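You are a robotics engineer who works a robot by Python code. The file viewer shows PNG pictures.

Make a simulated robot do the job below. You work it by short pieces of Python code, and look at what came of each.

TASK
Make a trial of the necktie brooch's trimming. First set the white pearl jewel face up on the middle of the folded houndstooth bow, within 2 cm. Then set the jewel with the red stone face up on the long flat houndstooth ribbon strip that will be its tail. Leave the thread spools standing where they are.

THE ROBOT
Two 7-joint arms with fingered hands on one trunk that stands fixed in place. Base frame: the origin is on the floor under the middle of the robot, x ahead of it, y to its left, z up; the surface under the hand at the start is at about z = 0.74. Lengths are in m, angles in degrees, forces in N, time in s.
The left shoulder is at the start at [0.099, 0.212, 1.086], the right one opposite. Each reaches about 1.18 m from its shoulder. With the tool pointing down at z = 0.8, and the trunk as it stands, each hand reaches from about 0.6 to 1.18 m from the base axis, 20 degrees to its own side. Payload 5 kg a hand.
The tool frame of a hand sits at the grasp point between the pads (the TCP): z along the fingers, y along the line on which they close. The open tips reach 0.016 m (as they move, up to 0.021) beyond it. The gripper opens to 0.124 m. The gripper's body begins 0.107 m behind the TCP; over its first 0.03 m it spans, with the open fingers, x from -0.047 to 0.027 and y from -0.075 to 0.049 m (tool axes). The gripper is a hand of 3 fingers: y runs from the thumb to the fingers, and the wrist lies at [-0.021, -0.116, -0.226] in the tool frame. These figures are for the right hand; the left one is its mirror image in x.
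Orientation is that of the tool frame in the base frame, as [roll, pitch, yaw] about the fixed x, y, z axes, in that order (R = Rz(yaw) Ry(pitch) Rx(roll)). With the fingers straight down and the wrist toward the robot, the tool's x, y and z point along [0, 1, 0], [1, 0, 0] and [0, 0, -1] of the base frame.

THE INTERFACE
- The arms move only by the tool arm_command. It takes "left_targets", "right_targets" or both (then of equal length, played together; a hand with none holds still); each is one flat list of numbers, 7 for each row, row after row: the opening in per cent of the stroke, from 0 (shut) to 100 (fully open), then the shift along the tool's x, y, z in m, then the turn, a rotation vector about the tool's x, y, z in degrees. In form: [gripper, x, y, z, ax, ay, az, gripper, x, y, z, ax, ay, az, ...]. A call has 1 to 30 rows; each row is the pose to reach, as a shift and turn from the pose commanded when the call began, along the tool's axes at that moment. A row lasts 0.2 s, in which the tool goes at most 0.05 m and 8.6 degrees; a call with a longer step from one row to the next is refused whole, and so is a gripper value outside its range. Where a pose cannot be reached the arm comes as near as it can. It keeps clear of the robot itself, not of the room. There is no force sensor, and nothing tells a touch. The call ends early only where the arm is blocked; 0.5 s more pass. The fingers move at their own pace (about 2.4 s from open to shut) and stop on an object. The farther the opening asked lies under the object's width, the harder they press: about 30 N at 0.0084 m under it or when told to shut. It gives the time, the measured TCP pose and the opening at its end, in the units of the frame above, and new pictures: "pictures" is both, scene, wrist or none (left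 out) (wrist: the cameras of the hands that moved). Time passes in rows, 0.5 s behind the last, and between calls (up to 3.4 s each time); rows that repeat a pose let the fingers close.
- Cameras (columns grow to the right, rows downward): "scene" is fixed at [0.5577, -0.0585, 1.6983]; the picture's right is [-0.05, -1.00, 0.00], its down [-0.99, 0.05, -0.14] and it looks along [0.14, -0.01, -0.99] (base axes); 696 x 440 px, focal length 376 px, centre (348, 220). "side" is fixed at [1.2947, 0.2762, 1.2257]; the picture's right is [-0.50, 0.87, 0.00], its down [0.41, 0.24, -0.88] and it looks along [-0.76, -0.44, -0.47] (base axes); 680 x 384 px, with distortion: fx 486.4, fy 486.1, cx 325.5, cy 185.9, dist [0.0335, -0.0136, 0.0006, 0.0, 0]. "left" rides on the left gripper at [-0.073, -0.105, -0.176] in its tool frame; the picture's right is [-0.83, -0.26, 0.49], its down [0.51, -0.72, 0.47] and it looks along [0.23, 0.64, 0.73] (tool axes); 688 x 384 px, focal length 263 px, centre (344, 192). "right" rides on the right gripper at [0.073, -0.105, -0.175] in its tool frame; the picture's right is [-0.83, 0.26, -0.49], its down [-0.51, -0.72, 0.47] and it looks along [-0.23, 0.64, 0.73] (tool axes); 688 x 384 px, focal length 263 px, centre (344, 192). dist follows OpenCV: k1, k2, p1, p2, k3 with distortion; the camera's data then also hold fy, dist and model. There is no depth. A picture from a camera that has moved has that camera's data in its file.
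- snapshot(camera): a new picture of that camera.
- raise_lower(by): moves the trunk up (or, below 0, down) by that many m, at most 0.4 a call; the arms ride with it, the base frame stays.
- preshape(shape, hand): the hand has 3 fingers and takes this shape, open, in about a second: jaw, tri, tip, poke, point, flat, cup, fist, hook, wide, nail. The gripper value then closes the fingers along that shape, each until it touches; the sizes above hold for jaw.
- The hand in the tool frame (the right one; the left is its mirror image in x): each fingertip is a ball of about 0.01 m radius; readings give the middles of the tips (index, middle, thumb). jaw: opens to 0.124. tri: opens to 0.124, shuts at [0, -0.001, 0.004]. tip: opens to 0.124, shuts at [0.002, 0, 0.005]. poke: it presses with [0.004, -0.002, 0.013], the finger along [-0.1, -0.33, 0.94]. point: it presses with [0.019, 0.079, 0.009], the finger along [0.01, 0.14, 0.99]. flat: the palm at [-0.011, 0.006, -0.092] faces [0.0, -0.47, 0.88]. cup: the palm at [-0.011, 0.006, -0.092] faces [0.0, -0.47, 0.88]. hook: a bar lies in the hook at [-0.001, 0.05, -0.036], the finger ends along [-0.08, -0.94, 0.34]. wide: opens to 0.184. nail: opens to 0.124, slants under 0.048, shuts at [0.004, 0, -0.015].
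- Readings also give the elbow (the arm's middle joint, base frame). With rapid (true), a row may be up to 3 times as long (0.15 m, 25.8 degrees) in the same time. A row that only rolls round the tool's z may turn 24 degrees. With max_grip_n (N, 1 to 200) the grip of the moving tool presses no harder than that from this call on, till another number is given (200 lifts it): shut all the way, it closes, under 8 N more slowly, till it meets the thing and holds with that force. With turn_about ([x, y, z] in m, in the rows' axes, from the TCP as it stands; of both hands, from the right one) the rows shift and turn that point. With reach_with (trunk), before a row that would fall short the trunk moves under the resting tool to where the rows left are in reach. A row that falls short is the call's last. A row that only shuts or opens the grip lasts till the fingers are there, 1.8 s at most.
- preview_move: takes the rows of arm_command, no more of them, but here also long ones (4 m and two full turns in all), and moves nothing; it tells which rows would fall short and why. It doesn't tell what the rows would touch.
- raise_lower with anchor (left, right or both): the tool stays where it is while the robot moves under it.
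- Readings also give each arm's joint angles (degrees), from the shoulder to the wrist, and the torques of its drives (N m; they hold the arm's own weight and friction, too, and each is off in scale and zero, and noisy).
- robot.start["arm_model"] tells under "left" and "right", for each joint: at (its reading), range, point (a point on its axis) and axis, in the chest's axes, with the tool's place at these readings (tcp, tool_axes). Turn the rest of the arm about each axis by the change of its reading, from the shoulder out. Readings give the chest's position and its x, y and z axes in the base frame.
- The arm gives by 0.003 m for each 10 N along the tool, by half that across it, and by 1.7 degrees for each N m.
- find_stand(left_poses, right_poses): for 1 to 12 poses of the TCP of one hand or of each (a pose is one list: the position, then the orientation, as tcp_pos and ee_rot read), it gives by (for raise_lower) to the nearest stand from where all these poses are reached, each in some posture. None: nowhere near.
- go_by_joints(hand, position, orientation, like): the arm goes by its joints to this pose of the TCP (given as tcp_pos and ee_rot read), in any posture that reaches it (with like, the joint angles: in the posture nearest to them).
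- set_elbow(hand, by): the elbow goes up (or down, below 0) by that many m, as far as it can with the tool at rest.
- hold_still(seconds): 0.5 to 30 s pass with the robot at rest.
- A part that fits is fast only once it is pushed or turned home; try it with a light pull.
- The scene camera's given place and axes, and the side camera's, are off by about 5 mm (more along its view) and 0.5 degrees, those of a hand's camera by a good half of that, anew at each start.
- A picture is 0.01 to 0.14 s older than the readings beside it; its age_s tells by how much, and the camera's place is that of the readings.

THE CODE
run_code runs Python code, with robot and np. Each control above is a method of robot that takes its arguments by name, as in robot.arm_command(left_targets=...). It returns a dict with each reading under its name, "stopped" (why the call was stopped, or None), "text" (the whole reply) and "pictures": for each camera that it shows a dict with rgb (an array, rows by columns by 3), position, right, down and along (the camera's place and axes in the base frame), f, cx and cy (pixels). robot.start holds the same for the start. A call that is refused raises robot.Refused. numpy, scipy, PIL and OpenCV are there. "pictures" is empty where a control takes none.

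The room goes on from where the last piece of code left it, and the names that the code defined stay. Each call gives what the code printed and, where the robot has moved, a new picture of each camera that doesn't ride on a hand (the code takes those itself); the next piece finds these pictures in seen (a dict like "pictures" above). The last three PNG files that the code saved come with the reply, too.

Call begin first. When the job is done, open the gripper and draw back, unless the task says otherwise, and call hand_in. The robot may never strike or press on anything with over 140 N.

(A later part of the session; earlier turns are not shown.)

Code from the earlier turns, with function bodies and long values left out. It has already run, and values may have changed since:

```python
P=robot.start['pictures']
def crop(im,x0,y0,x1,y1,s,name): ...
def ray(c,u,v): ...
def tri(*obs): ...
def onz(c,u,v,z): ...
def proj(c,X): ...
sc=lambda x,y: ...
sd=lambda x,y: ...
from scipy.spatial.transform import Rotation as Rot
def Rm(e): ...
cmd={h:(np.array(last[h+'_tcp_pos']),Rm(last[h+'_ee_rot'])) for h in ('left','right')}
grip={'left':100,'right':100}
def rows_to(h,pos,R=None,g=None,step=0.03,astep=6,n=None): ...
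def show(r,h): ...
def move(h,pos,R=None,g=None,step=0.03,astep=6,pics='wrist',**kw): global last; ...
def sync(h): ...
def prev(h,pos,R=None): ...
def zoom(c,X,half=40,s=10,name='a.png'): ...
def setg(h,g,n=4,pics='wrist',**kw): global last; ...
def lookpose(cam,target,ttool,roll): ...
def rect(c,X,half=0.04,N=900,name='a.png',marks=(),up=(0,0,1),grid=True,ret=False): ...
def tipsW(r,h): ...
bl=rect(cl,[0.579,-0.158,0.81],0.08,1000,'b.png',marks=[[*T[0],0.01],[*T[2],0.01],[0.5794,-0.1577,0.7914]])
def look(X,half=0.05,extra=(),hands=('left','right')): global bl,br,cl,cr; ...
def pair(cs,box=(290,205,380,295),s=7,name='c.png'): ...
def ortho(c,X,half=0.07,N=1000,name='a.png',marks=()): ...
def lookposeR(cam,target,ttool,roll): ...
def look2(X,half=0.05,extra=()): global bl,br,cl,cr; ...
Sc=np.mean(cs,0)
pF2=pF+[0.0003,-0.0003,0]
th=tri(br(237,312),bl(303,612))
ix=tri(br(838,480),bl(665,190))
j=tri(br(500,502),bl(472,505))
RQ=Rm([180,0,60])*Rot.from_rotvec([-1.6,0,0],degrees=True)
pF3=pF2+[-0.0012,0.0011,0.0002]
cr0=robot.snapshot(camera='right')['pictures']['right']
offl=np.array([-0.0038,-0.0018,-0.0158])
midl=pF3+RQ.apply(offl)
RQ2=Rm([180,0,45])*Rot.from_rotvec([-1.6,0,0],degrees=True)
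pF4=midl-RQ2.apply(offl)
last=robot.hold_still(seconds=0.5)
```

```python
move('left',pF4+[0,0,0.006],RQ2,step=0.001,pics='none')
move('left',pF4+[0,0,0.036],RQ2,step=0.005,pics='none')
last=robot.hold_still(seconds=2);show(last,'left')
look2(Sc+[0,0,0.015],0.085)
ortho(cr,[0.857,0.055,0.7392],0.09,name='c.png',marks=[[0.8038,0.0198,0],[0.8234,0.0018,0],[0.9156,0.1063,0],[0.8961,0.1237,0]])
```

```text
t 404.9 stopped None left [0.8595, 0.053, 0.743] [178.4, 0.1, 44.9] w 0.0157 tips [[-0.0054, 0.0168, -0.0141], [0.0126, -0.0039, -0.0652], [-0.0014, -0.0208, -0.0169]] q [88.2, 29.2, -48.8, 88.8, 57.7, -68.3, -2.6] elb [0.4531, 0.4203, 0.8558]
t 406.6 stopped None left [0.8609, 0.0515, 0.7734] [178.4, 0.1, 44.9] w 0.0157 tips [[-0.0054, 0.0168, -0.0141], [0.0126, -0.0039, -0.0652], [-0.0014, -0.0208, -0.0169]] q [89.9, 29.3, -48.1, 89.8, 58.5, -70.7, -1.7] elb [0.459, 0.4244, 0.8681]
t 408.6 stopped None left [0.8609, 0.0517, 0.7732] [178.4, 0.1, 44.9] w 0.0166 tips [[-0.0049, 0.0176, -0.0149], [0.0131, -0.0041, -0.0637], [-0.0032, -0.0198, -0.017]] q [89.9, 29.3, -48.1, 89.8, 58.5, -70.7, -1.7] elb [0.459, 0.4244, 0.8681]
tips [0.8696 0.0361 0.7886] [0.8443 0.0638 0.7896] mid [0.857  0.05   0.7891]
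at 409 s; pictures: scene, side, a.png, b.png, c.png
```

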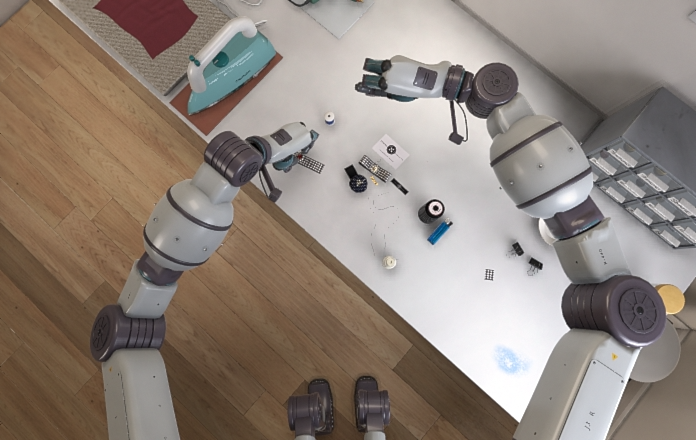

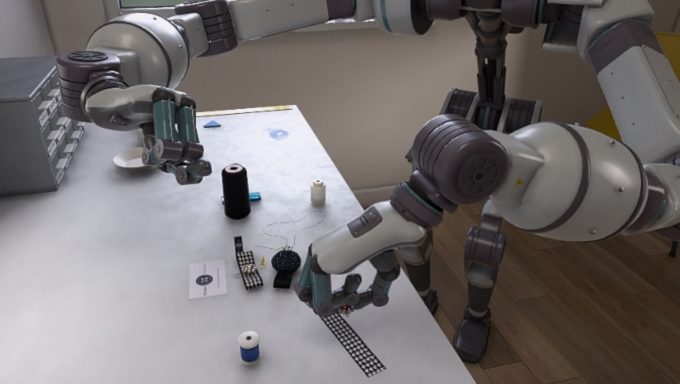

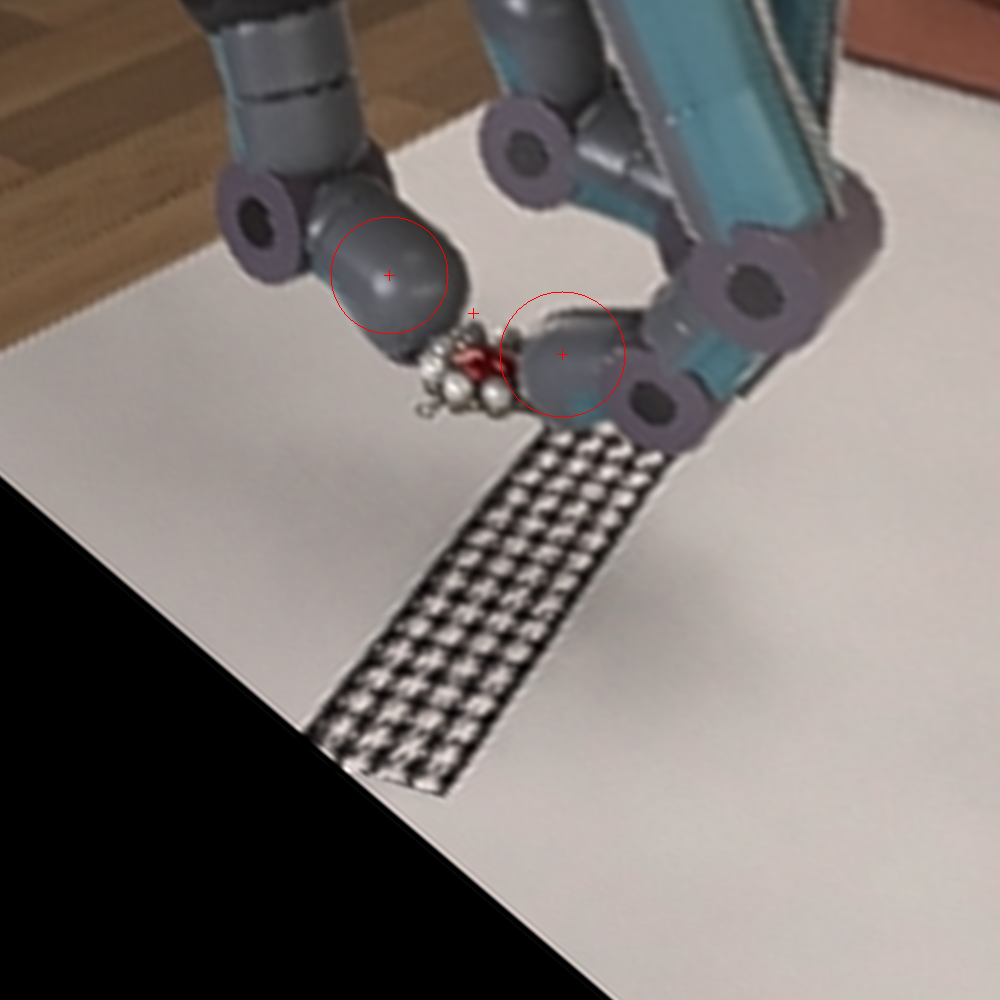

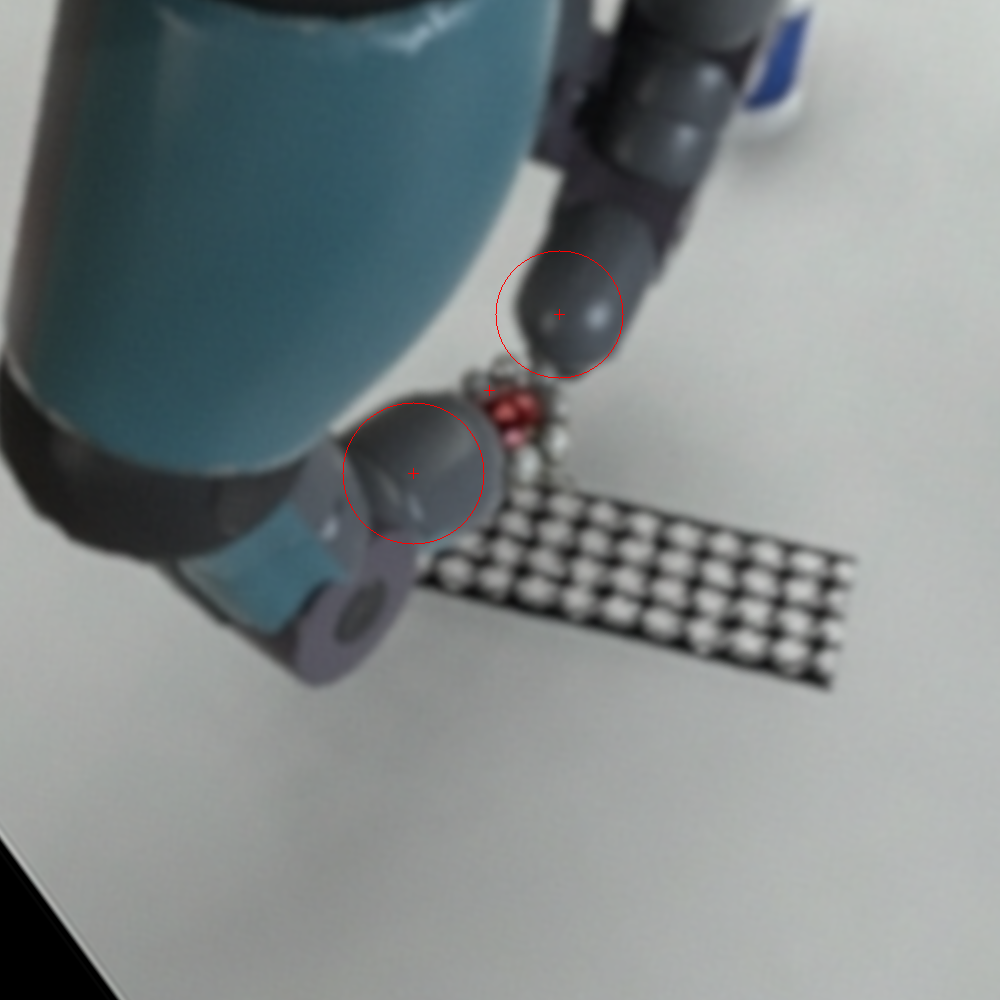

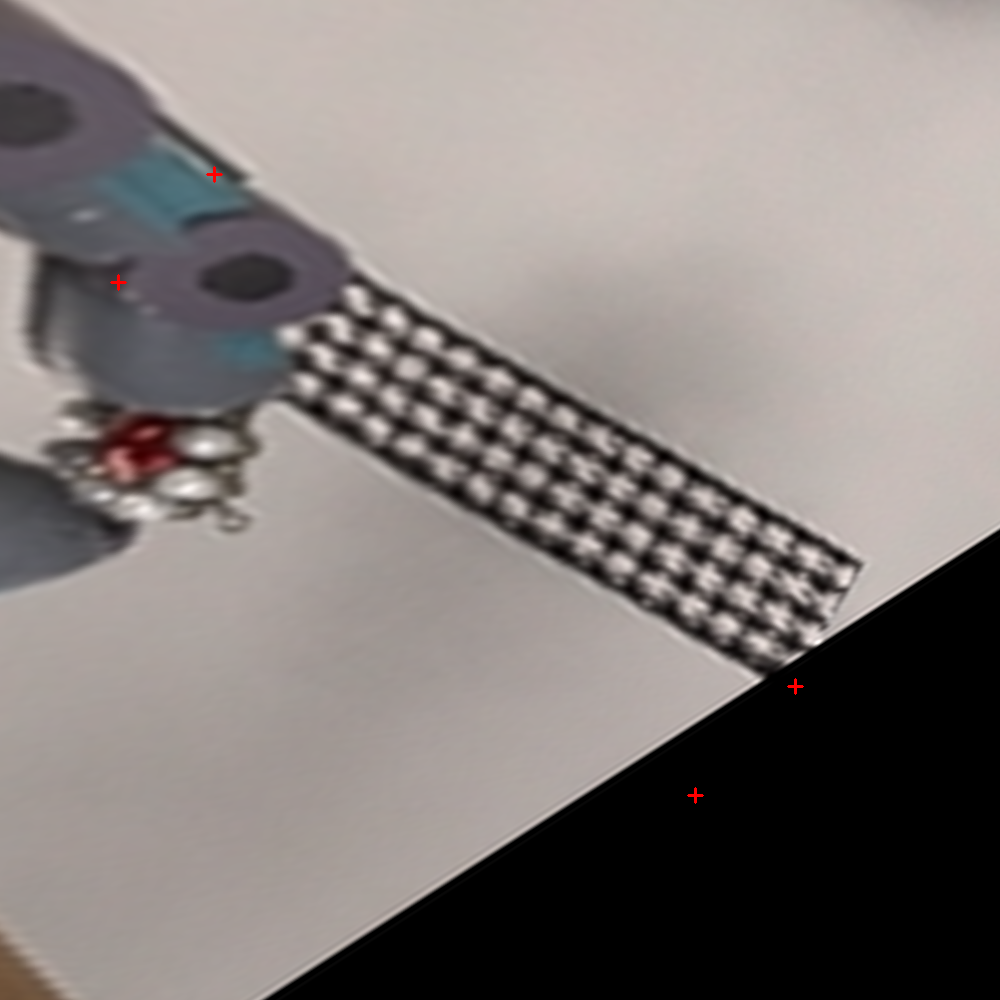

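```python
j=tri(br(479,364),bl(510,412));a=tri(br(445,796),bl(858,556));print(j,a)
dirS=np.array([0.498,0.867,0]);Sc=a[0]+0.070*dirS+0.0125*np.array([-0.867,0.498,0]);print(Sc)
d=Sc-j[0];d[2]=0
RQ3=Rm([180,0,52])*Rot.from_rotvec([-1.6,0,0],degrees=True)
pF5=midl+d-RQ3.apply(offl);print(pF5)
move('left',pF5+[0,0,0.025],RQ3,step=0.005,astep=2,pics='none')
move('left',pF5+[0,0,0.006],RQ3,step=0.004,pics='none')
last=robot.hold_still(seconds=0.5);show(last,'left')
look2(Sc+[0,0,0.007],0.04,extra=[Sc])
```

```text
(array([0.8576, 0.0466, 0.7818]), [0.0003, 0.0003]) (array([ 0.8446, -0.0132,  0.7413]), [0.001, 0.001])
[0.8686225 0.053715  0.7413   ]
[0.87181022 0.06066044 0.7358    ]
t 409.9 stopped None left [0.8701, 0.0611, 0.7614] [178.5, 0.1, 51.8] w 0.0166 tips [[-0.0049, 0.0176, -0.0149], [0.0131, -0.0041, -0.0637], [-0.0032, -0.0198, -0.017]] q [89.6, 29.3, -48.7, 89.4, 53.9, -69.9, 5.2] elb [0.459, 0.423, 0.8655]
t 411.2 stopped None left [0.8718, 0.061, 0.7433] [178.6, 0.2, 51.8] w 0.0166 tips [[-0.0049, 0.0176, -0.0149], [0.0131, -0.0041, -0.0637], [-0.0032, -0.0198, -0.017]] q [88.4, 29.1, -49.0, 88.7, 53.2, -68.5, 4.6] elb [0.4522, 0.4216, 0.8574]
t 411.7 stopped None left [0.8719, 0.0609, 0.7437] [178.6, 0.2, 51.8] w 0.0166 tips [[-0.0049, 0.0176, -0.0149], [0.0131, -0.0041, -0.0637], [-0.0032, -0.0198, -0.017]] q [88.4, 29.1, -49.0, 88.8, 53.2, -68.4, 4.6] elb [0.4522, 0.4216, 0.8574]
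tips [0.8824 0.0464 0.759 ] [0.8541 0.0709 0.7602] mid [0.8683 0.0587 0.7596]
at 412 s; pictures: scene, side, a.png, b.png
```

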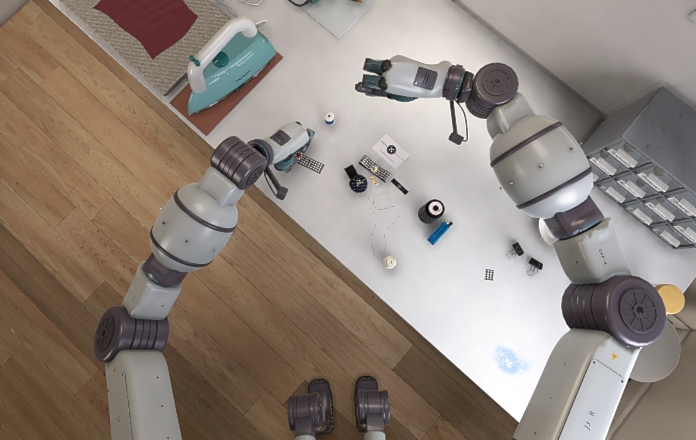

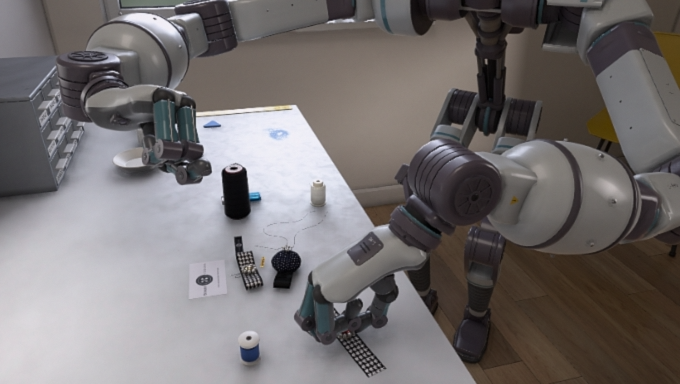

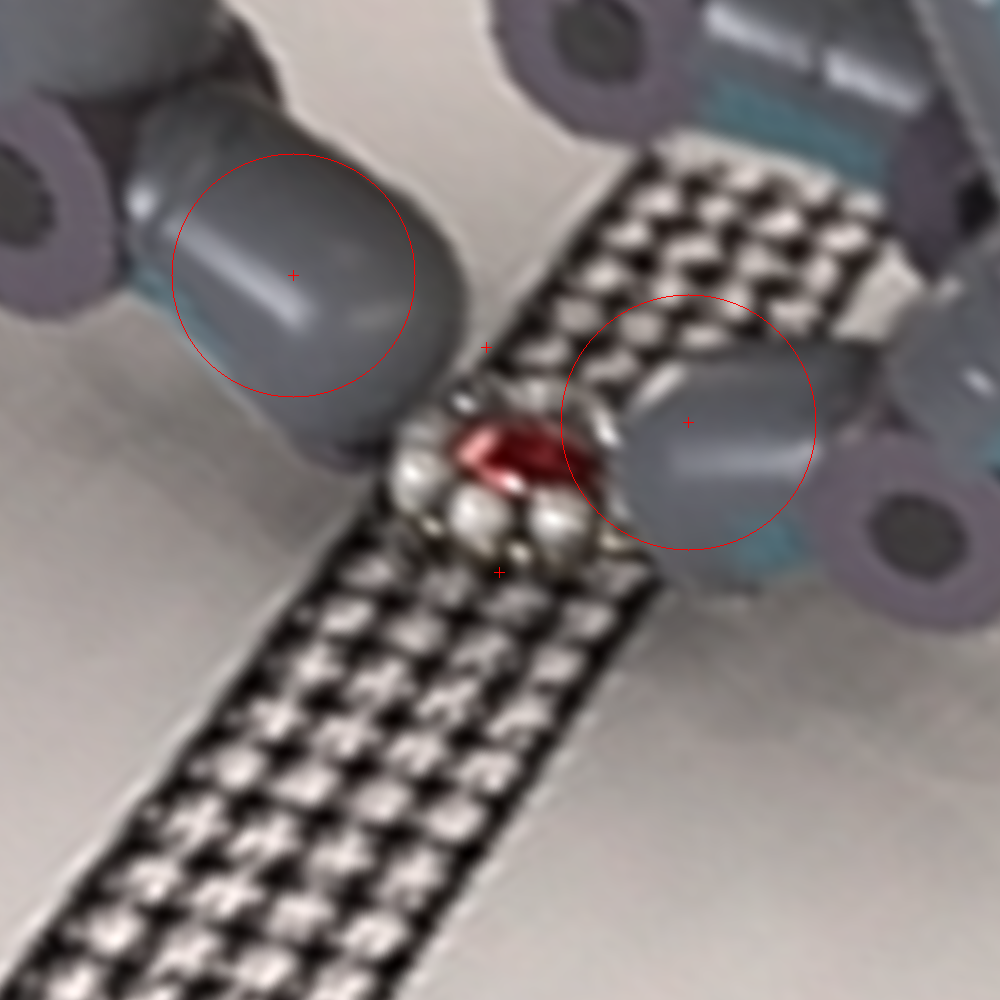

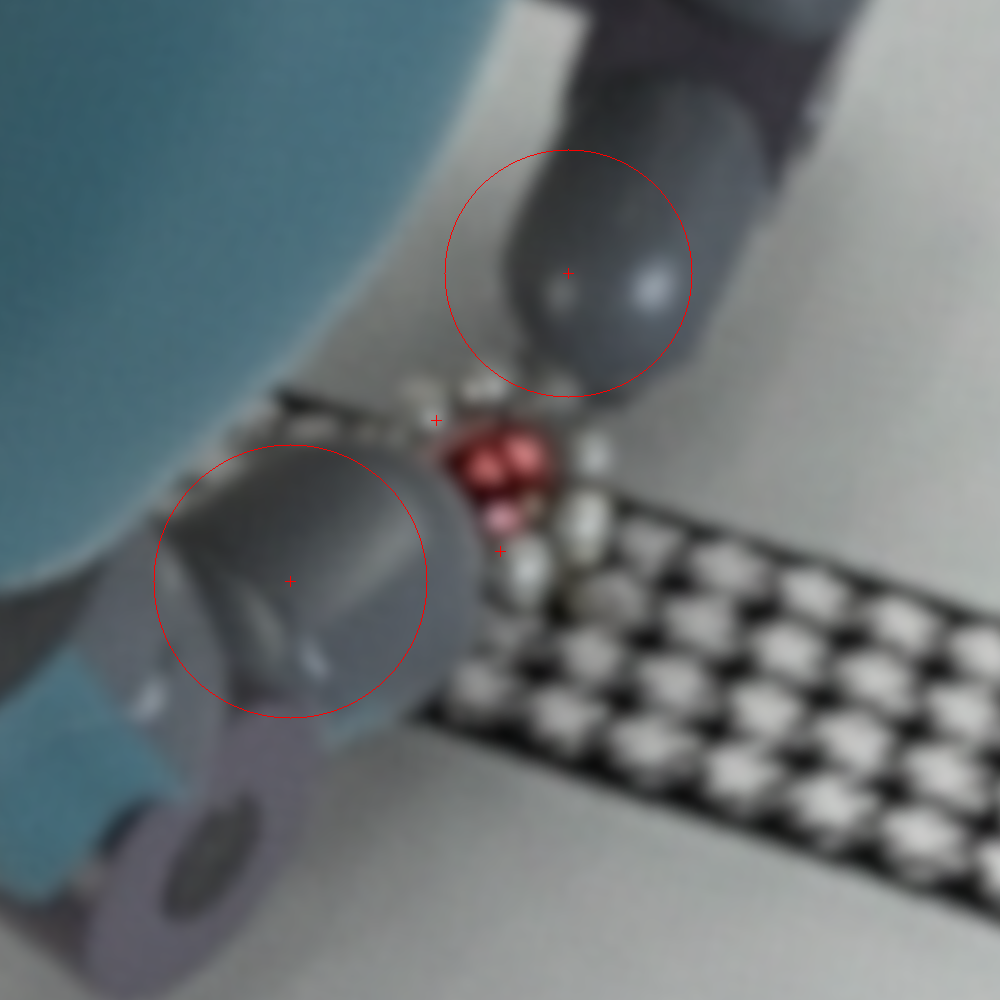

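```python
pF6=pF5+[-0.0026,0.0015,0]
move('left',pF6+[0,0,0.006],RQ3,step=0.002,pics='none')
move('left',pF6+[0,0,0.0028],RQ3,step=0.001,pics='none')
last=robot.hold_still(seconds=0.5);show(last,'left')
last=robot.arm_command(left_targets=[x for g in (16,21,26,26) for x in (g,0,0,0,0,0,0)],pictures='none');grip['left']=26;show(last,'left')
look2(Sc+[0,0,0.007],0.04)
```

```text
t 412.3 stopped None left [0.87, 0.0609, 0.7432] [178.6, 0.2, 51.8] w 0.0166 tips [[-0.0049, 0.0176, -0.0149], [0.0131, -0.0041, -0.0637], [-0.0032, -0.0198, -0.017]] q [88.2, 29.4, -48.9, 89.3, 53.2, -68.5, 4.8] elb [0.455, 0.4234, 0.8564]
t 413.3 stopped None left [0.869, 0.0618, 0.7383] [178.6, 0.2, 51.8] w 0.0166 tips [[-0.0049, 0.0176, -0.0149], [0.0131, -0.0041, -0.0637], [-0.0032, -0.0198, -0.017]] q [87.9, 29.4, -49.0, 89.2, 53.1, -68.3, 4.7] elb [0.4522, 0.4213, 0.8533]
t 413.8 stopped None left [0.869, 0.0618, 0.7384] [178.6, 0.2, 51.8] w 0.0166 tips [[-0.0049, 0.0176, -0.0149], [0.0131, -0.0041, -0.0637], [-0.0032, -0.0198, -0.017]] q [87.9, 29.4, -49.0, 89.2, 53.1, -68.3, 4.7] elb [0.4522, 0.4213, 0.8533]
t 415.4 stopped None left [0.869, 0.0618, 0.7384] [178.6, 0.2, 51.8] w 0.0328 tips [[-0.0042, 0.0266, -0.0146], [0.0129, -0.0044, -0.0575], [-0.0035, -0.0269, -0.0164]] q [88.0, 29.4, -49.0, 89.2, 53.1, -68.3, 4.7] elb [0.4522, 0.4213, 0.8533]
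tips [0.8871 0.0423 0.7537] [0.8454 0.076  0.7542] mid [0.8662 0.0591 0.7539]
at 415 s; pictures: scene, side, a.png, b.png
```

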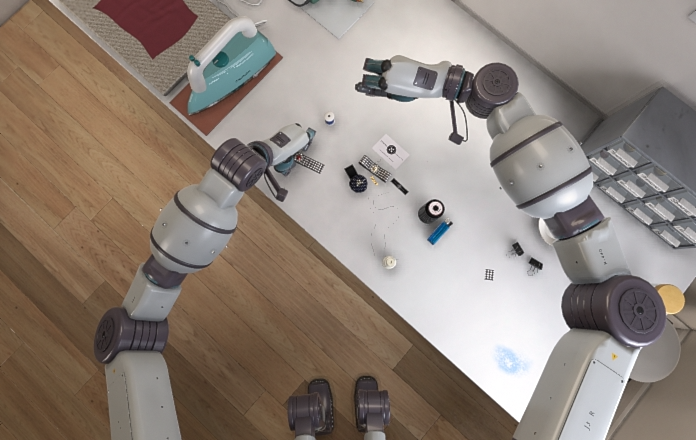

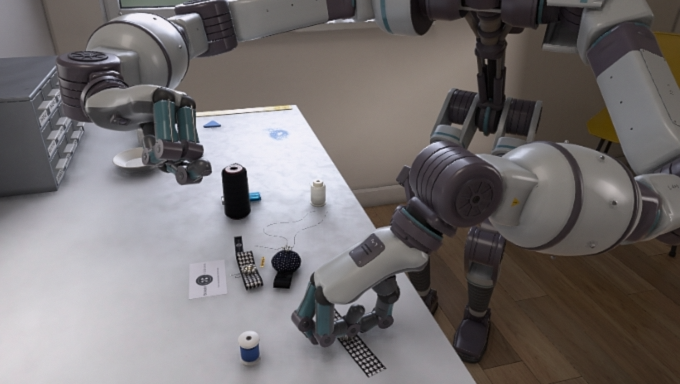

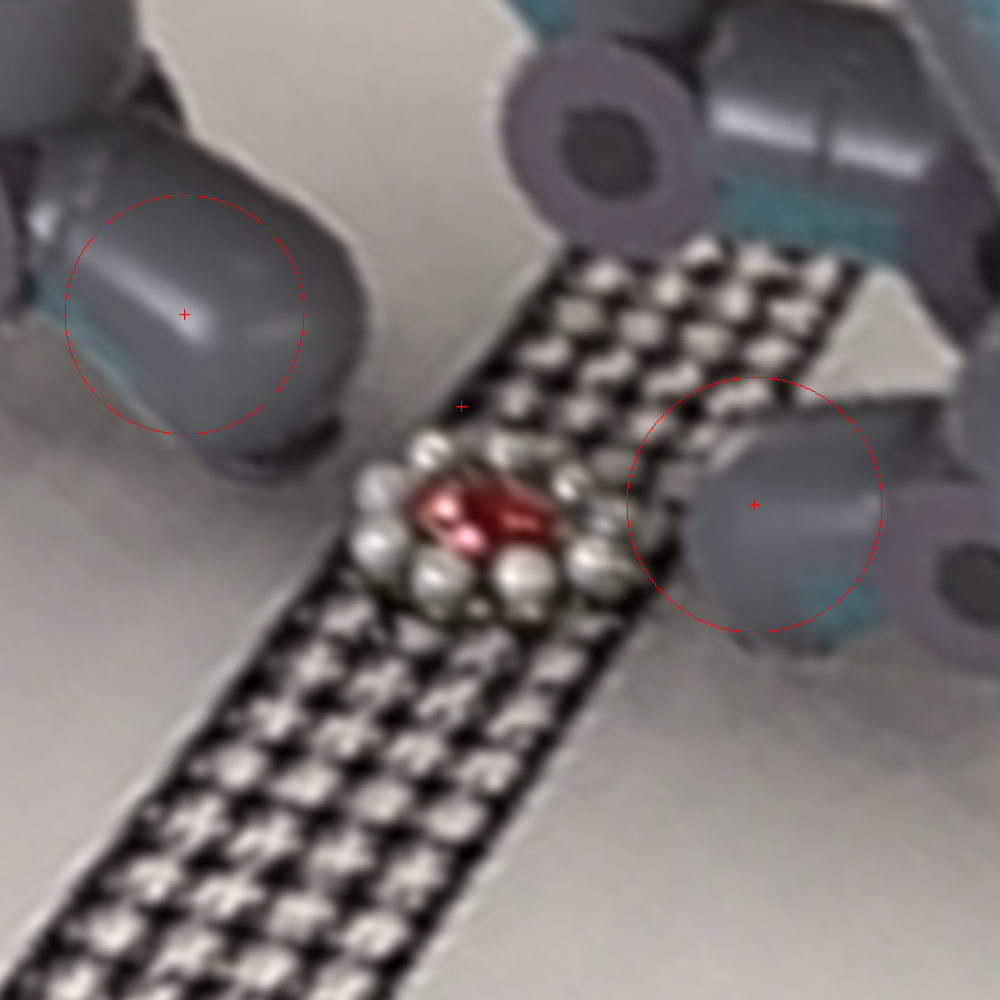

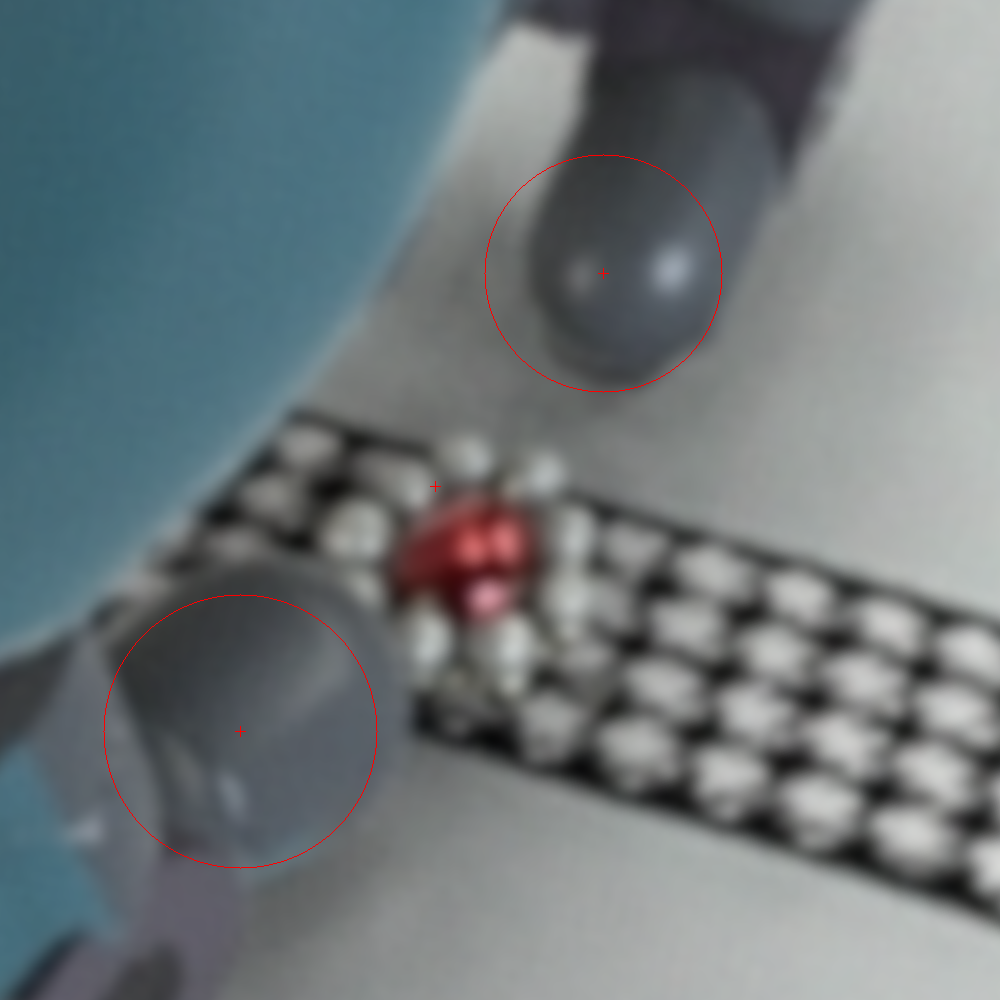

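```python
move('left',pF6+[0,0,0.04],RQ3,step=0.006,pics='none')
move('left',[0.89,0.10,0.84],[180,0,75],step=0.02,pics='none')
c=robot.snapshot(camera='left')['pictures']['left']
ortho(c,[0.862,0.057,0.740],0.09,name='a.png')
move('left',[0.74,0.23,0.98],[180,0,80],step=0.03,pics='none')
last=robot.preshape(shape='jaw',hand='left');grip['left']=100
prev('right',[0.87,-0.20,0.97],[180,0,100])
```

```text
t 417.1 stopped None left [0.869, 0.0612, 0.7759] [178.5, 0.0, 51.9] w 0.0328 tips [[-0.0042, 0.0266, -0.0146], [0.0129, -0.0044, -0.0575], [-0.0035, -0.0269, -0.0164]] q [90.1, 29.5, -48.0, 90.4, 54.2, -71.3, 5.5] elb [0.4604, 0.426, 0.8676]
t 418.4 stopped None left [0.8893, 0.0996, 0.841] [179.8, 0.2, 75.1] w 0.0328 tips [[-0.0042, 0.0266, -0.0146], [0.0129, -0.0044, -0.0575], [-0.0035, -0.0269, -0.0164]] q [94.5, 29.4, -46.8, 92.2, 43.3, -82.0, 28.4] elb [0.4769, 0.4234, 0.8998]
t 420.7 stopped None left [0.739, 0.2292, 0.9817] [179.8, 0.2, 79.8] w 0.0328 tips [[-0.0042, 0.0266, -0.0146], [0.0129, -0.0044, -0.0575], [-0.0035, -0.0269, -0.0164]] q [94.3, 47.3, -34.4, 116.4, 57.0, -97.9, 36.0] elb [0.3992, 0.5494, 0.9489]
right hand would fall short: row 8 (row 8: joint 2 at its end (1 is at the shoulder); short by 0.01 m and 6.0 degrees; another posture of the arm reaches the last pose; with reach_with the robot looks for a place from which the rows are in reach)
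right fingertips at the last pose, as now bent (base frame): [[0.861, -0.193, 1.041], [0.863, -0.214, 1.04], [0.886, -0.17, 0.994]]
at 422 s; pictures: scene, side, a.png
```

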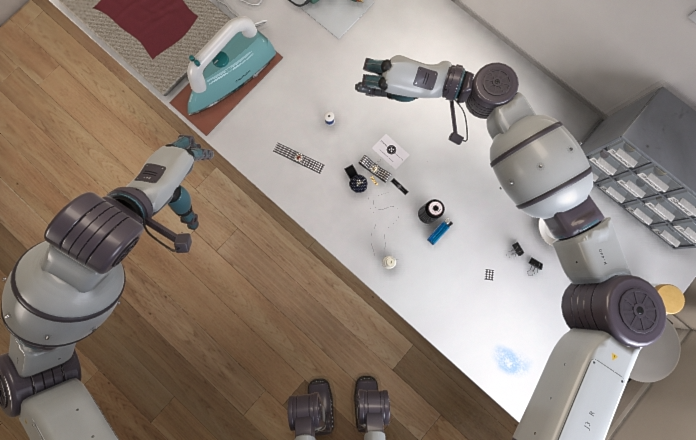

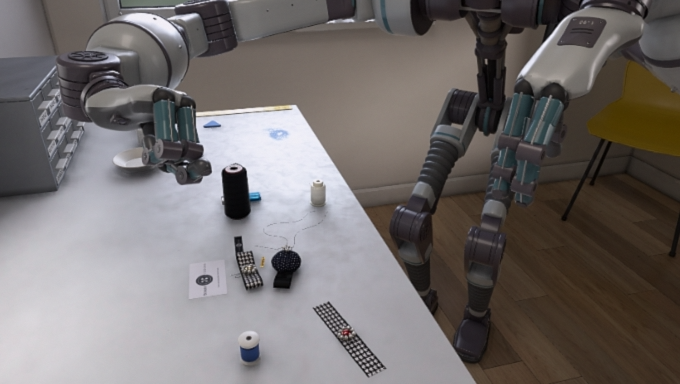

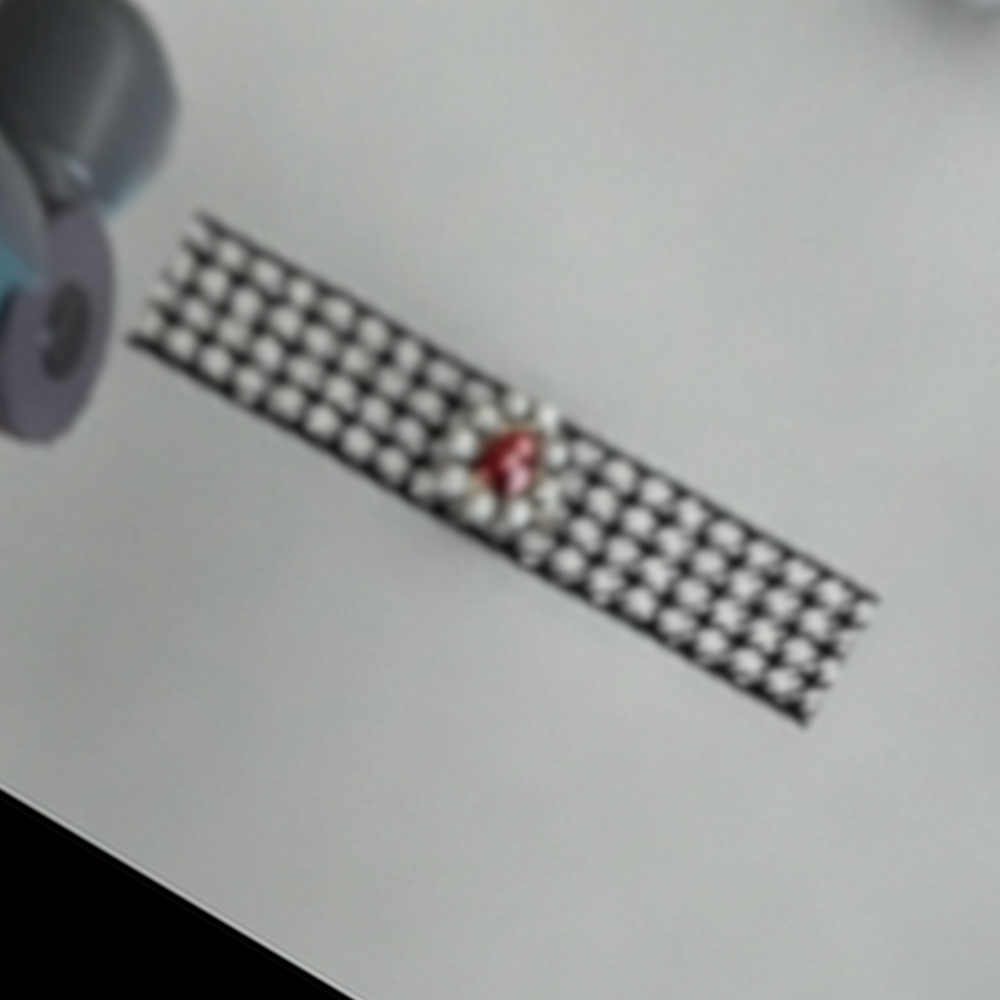

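```python
Rc=cmd['right'][1]
prev('right',[0.88,-0.16,1.05],Rc)
prev('right',[0.80,-0.22,1.05],[160,10,125])
prev('right',[0.76,-0.27,1.03],[180,0,100])
```

```text
every row is in reach
right fingertips at the last pose, as now bent (base frame): [[0.839, -0.207, 1.086], [0.858, -0.214, 1.092], [0.844, -0.151, 1.069]]
every row is in reach
right fingertips at the last pose, as now bent (base frame): [[0.763, -0.222, 1.112], [0.774, -0.24, 1.114], [0.791, -0.187, 1.074]]
every row is in reach
right fingertips at the last pose, as now bent (base frame): [[0.751, -0.263, 1.101], [0.753, -0.284, 1.1], [0.776, -0.24, 1.054]]
at 422 s; pictures: scene, side
```

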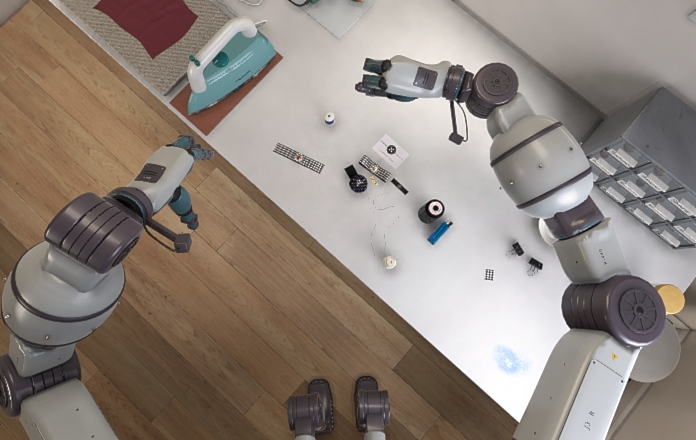

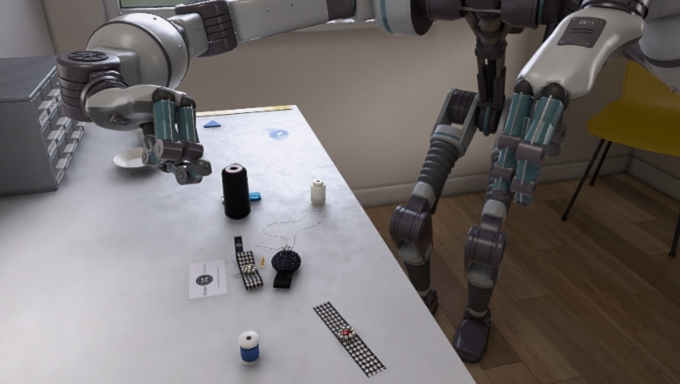

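```python
move('right',[0.76,-0.27,1.03],[180,0,100],pics='none')
last=robot.preshape(shape='jaw',hand='right');grip['right']=100
last=robot.hold_still(seconds=15);print(last['left_width'],last['right_width'])
c=robot.snapshot(camera='right')['pictures']['right']
ortho(c,[0.824,-0.139,0.747],0.06,name='a.png')
s=robot.snapshot(camera='scene')['pictures']['scene'];d_=robot.snapshot(camera='side')['pictures']['side']
pair([P['scene'],s],(260,90,480,290),4,'b.png');pair([P['side'],d_],(170,140,410,384),3,'c.png')
```

```text
t 425.3 stopped None right [0.7602, -0.2704, 1.0322] [179.8, 0.4, 99.9] w 0.0 tips [[0.0077, -0.0063, -0.0705], [-0.0129, -0.0092, -0.0692], [0.0269, 0.0209, -0.0224]] q [12.3, 145.3, 15.9, 110.8, 110.3, -27.3, 37.2] elb [0.2874, -0.4776, 1.4503]
0.1164 0.1166
at 443 s; pictures: scene, side, a.png, b.png, c.png
```

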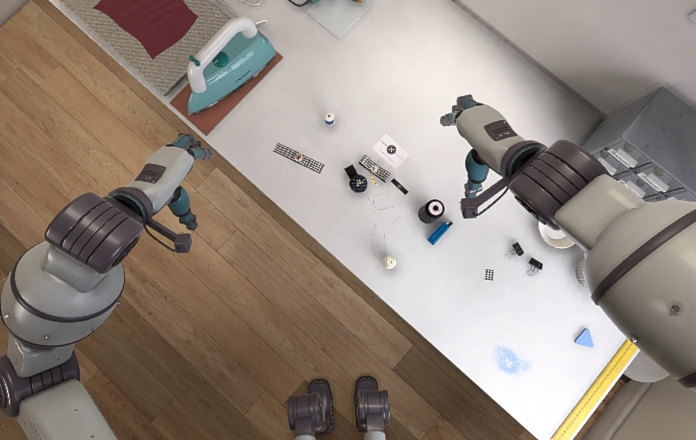

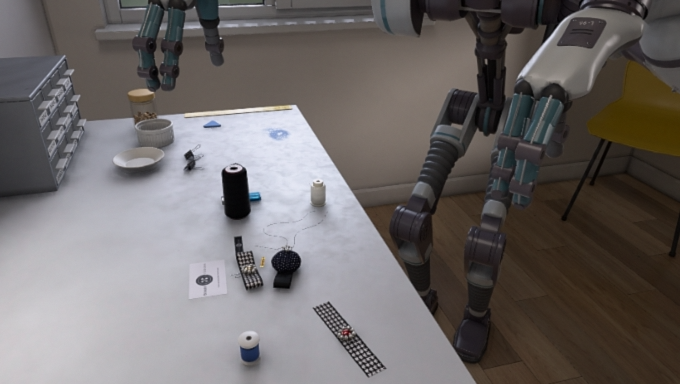

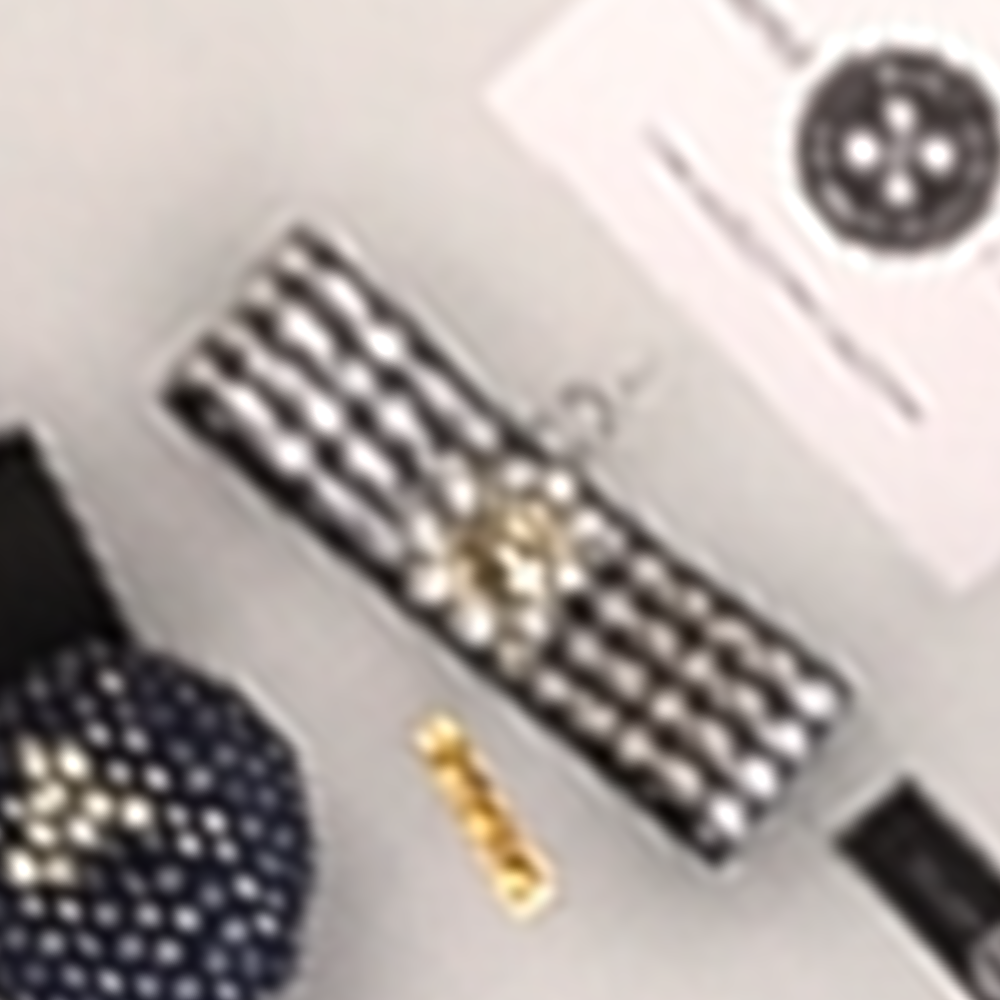

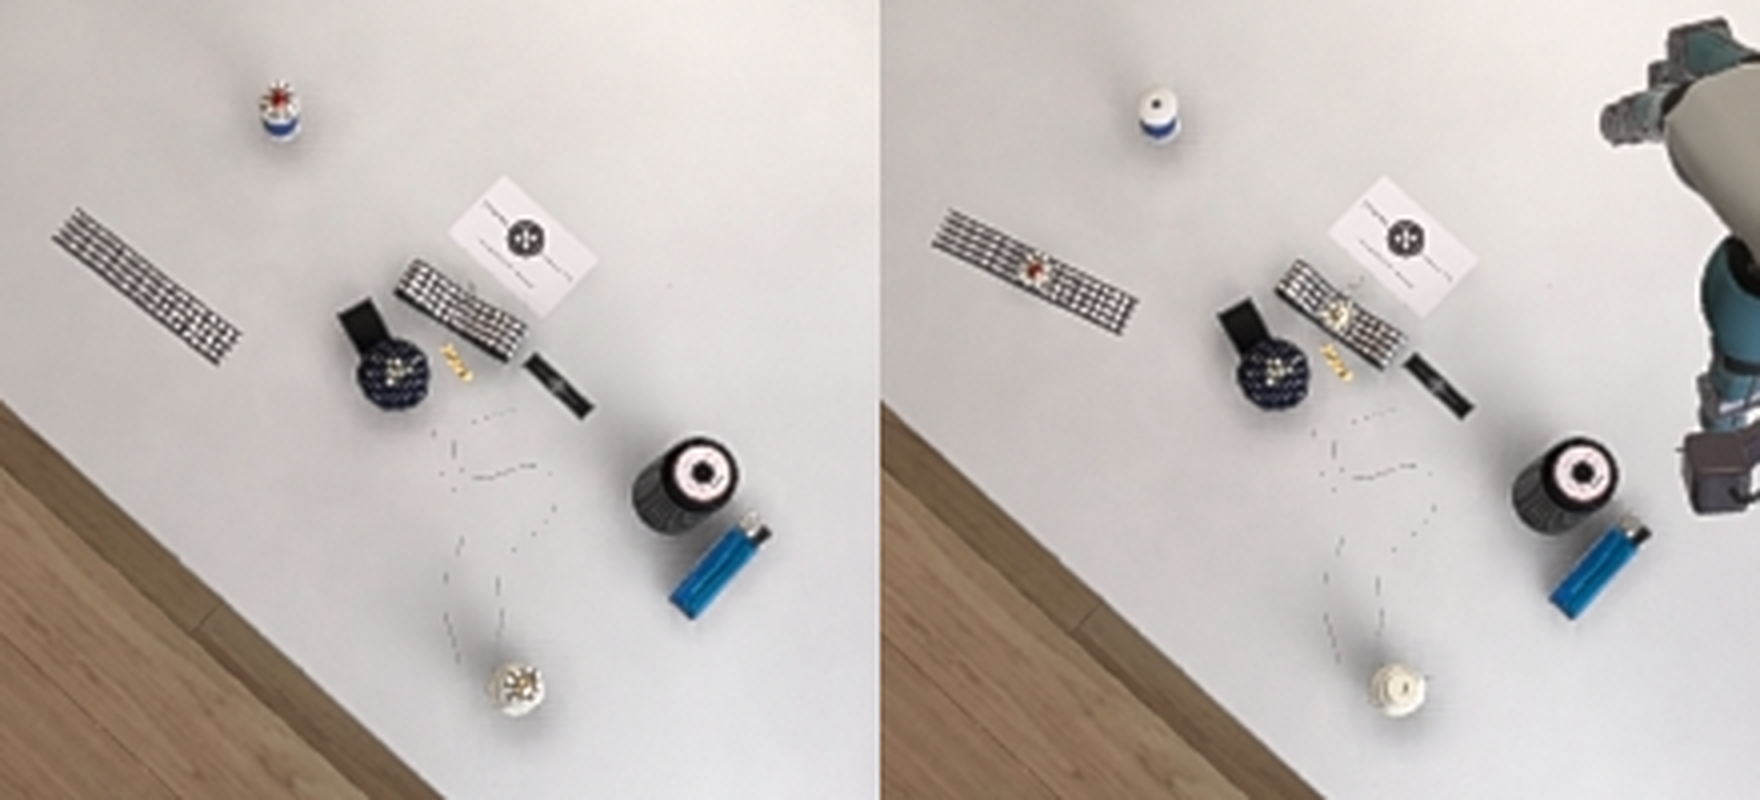

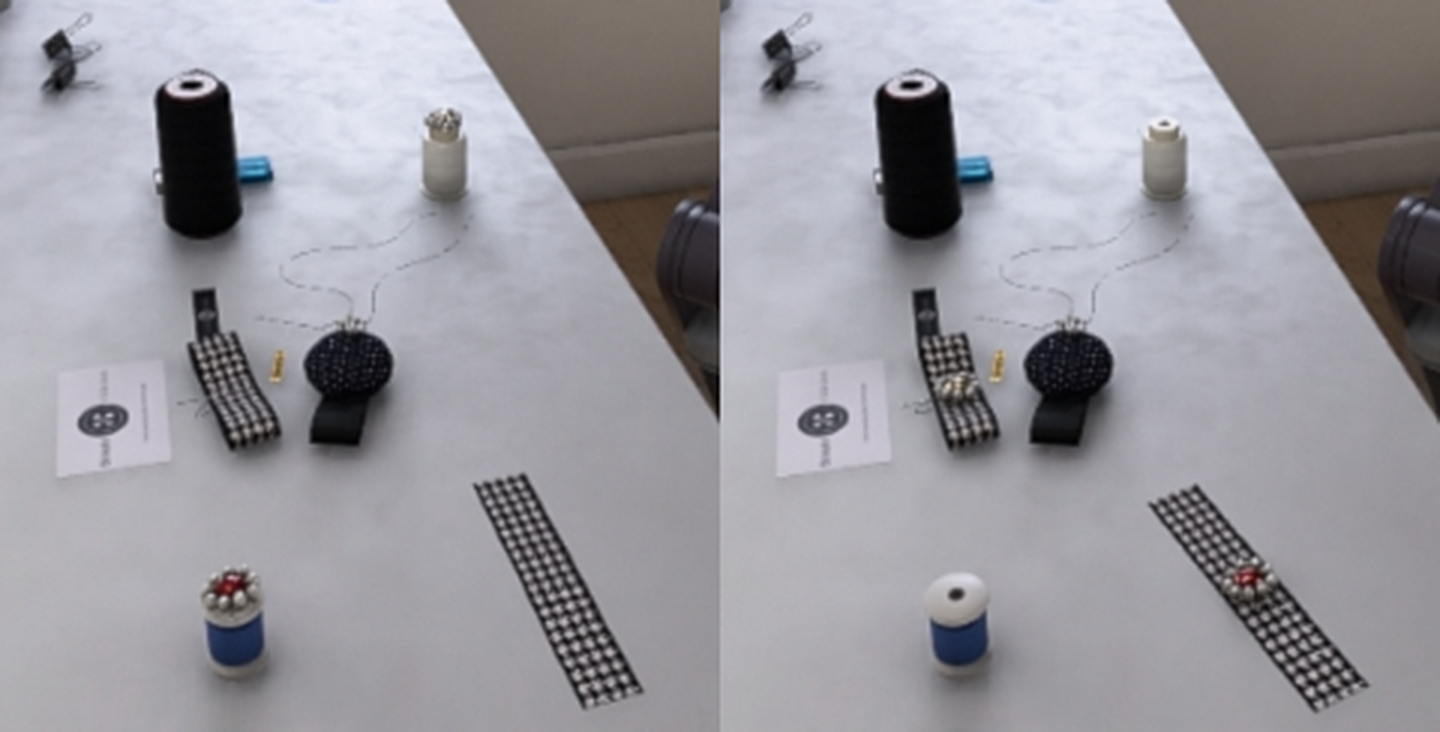

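Request:
hand_in()

```text
Handed in.
```

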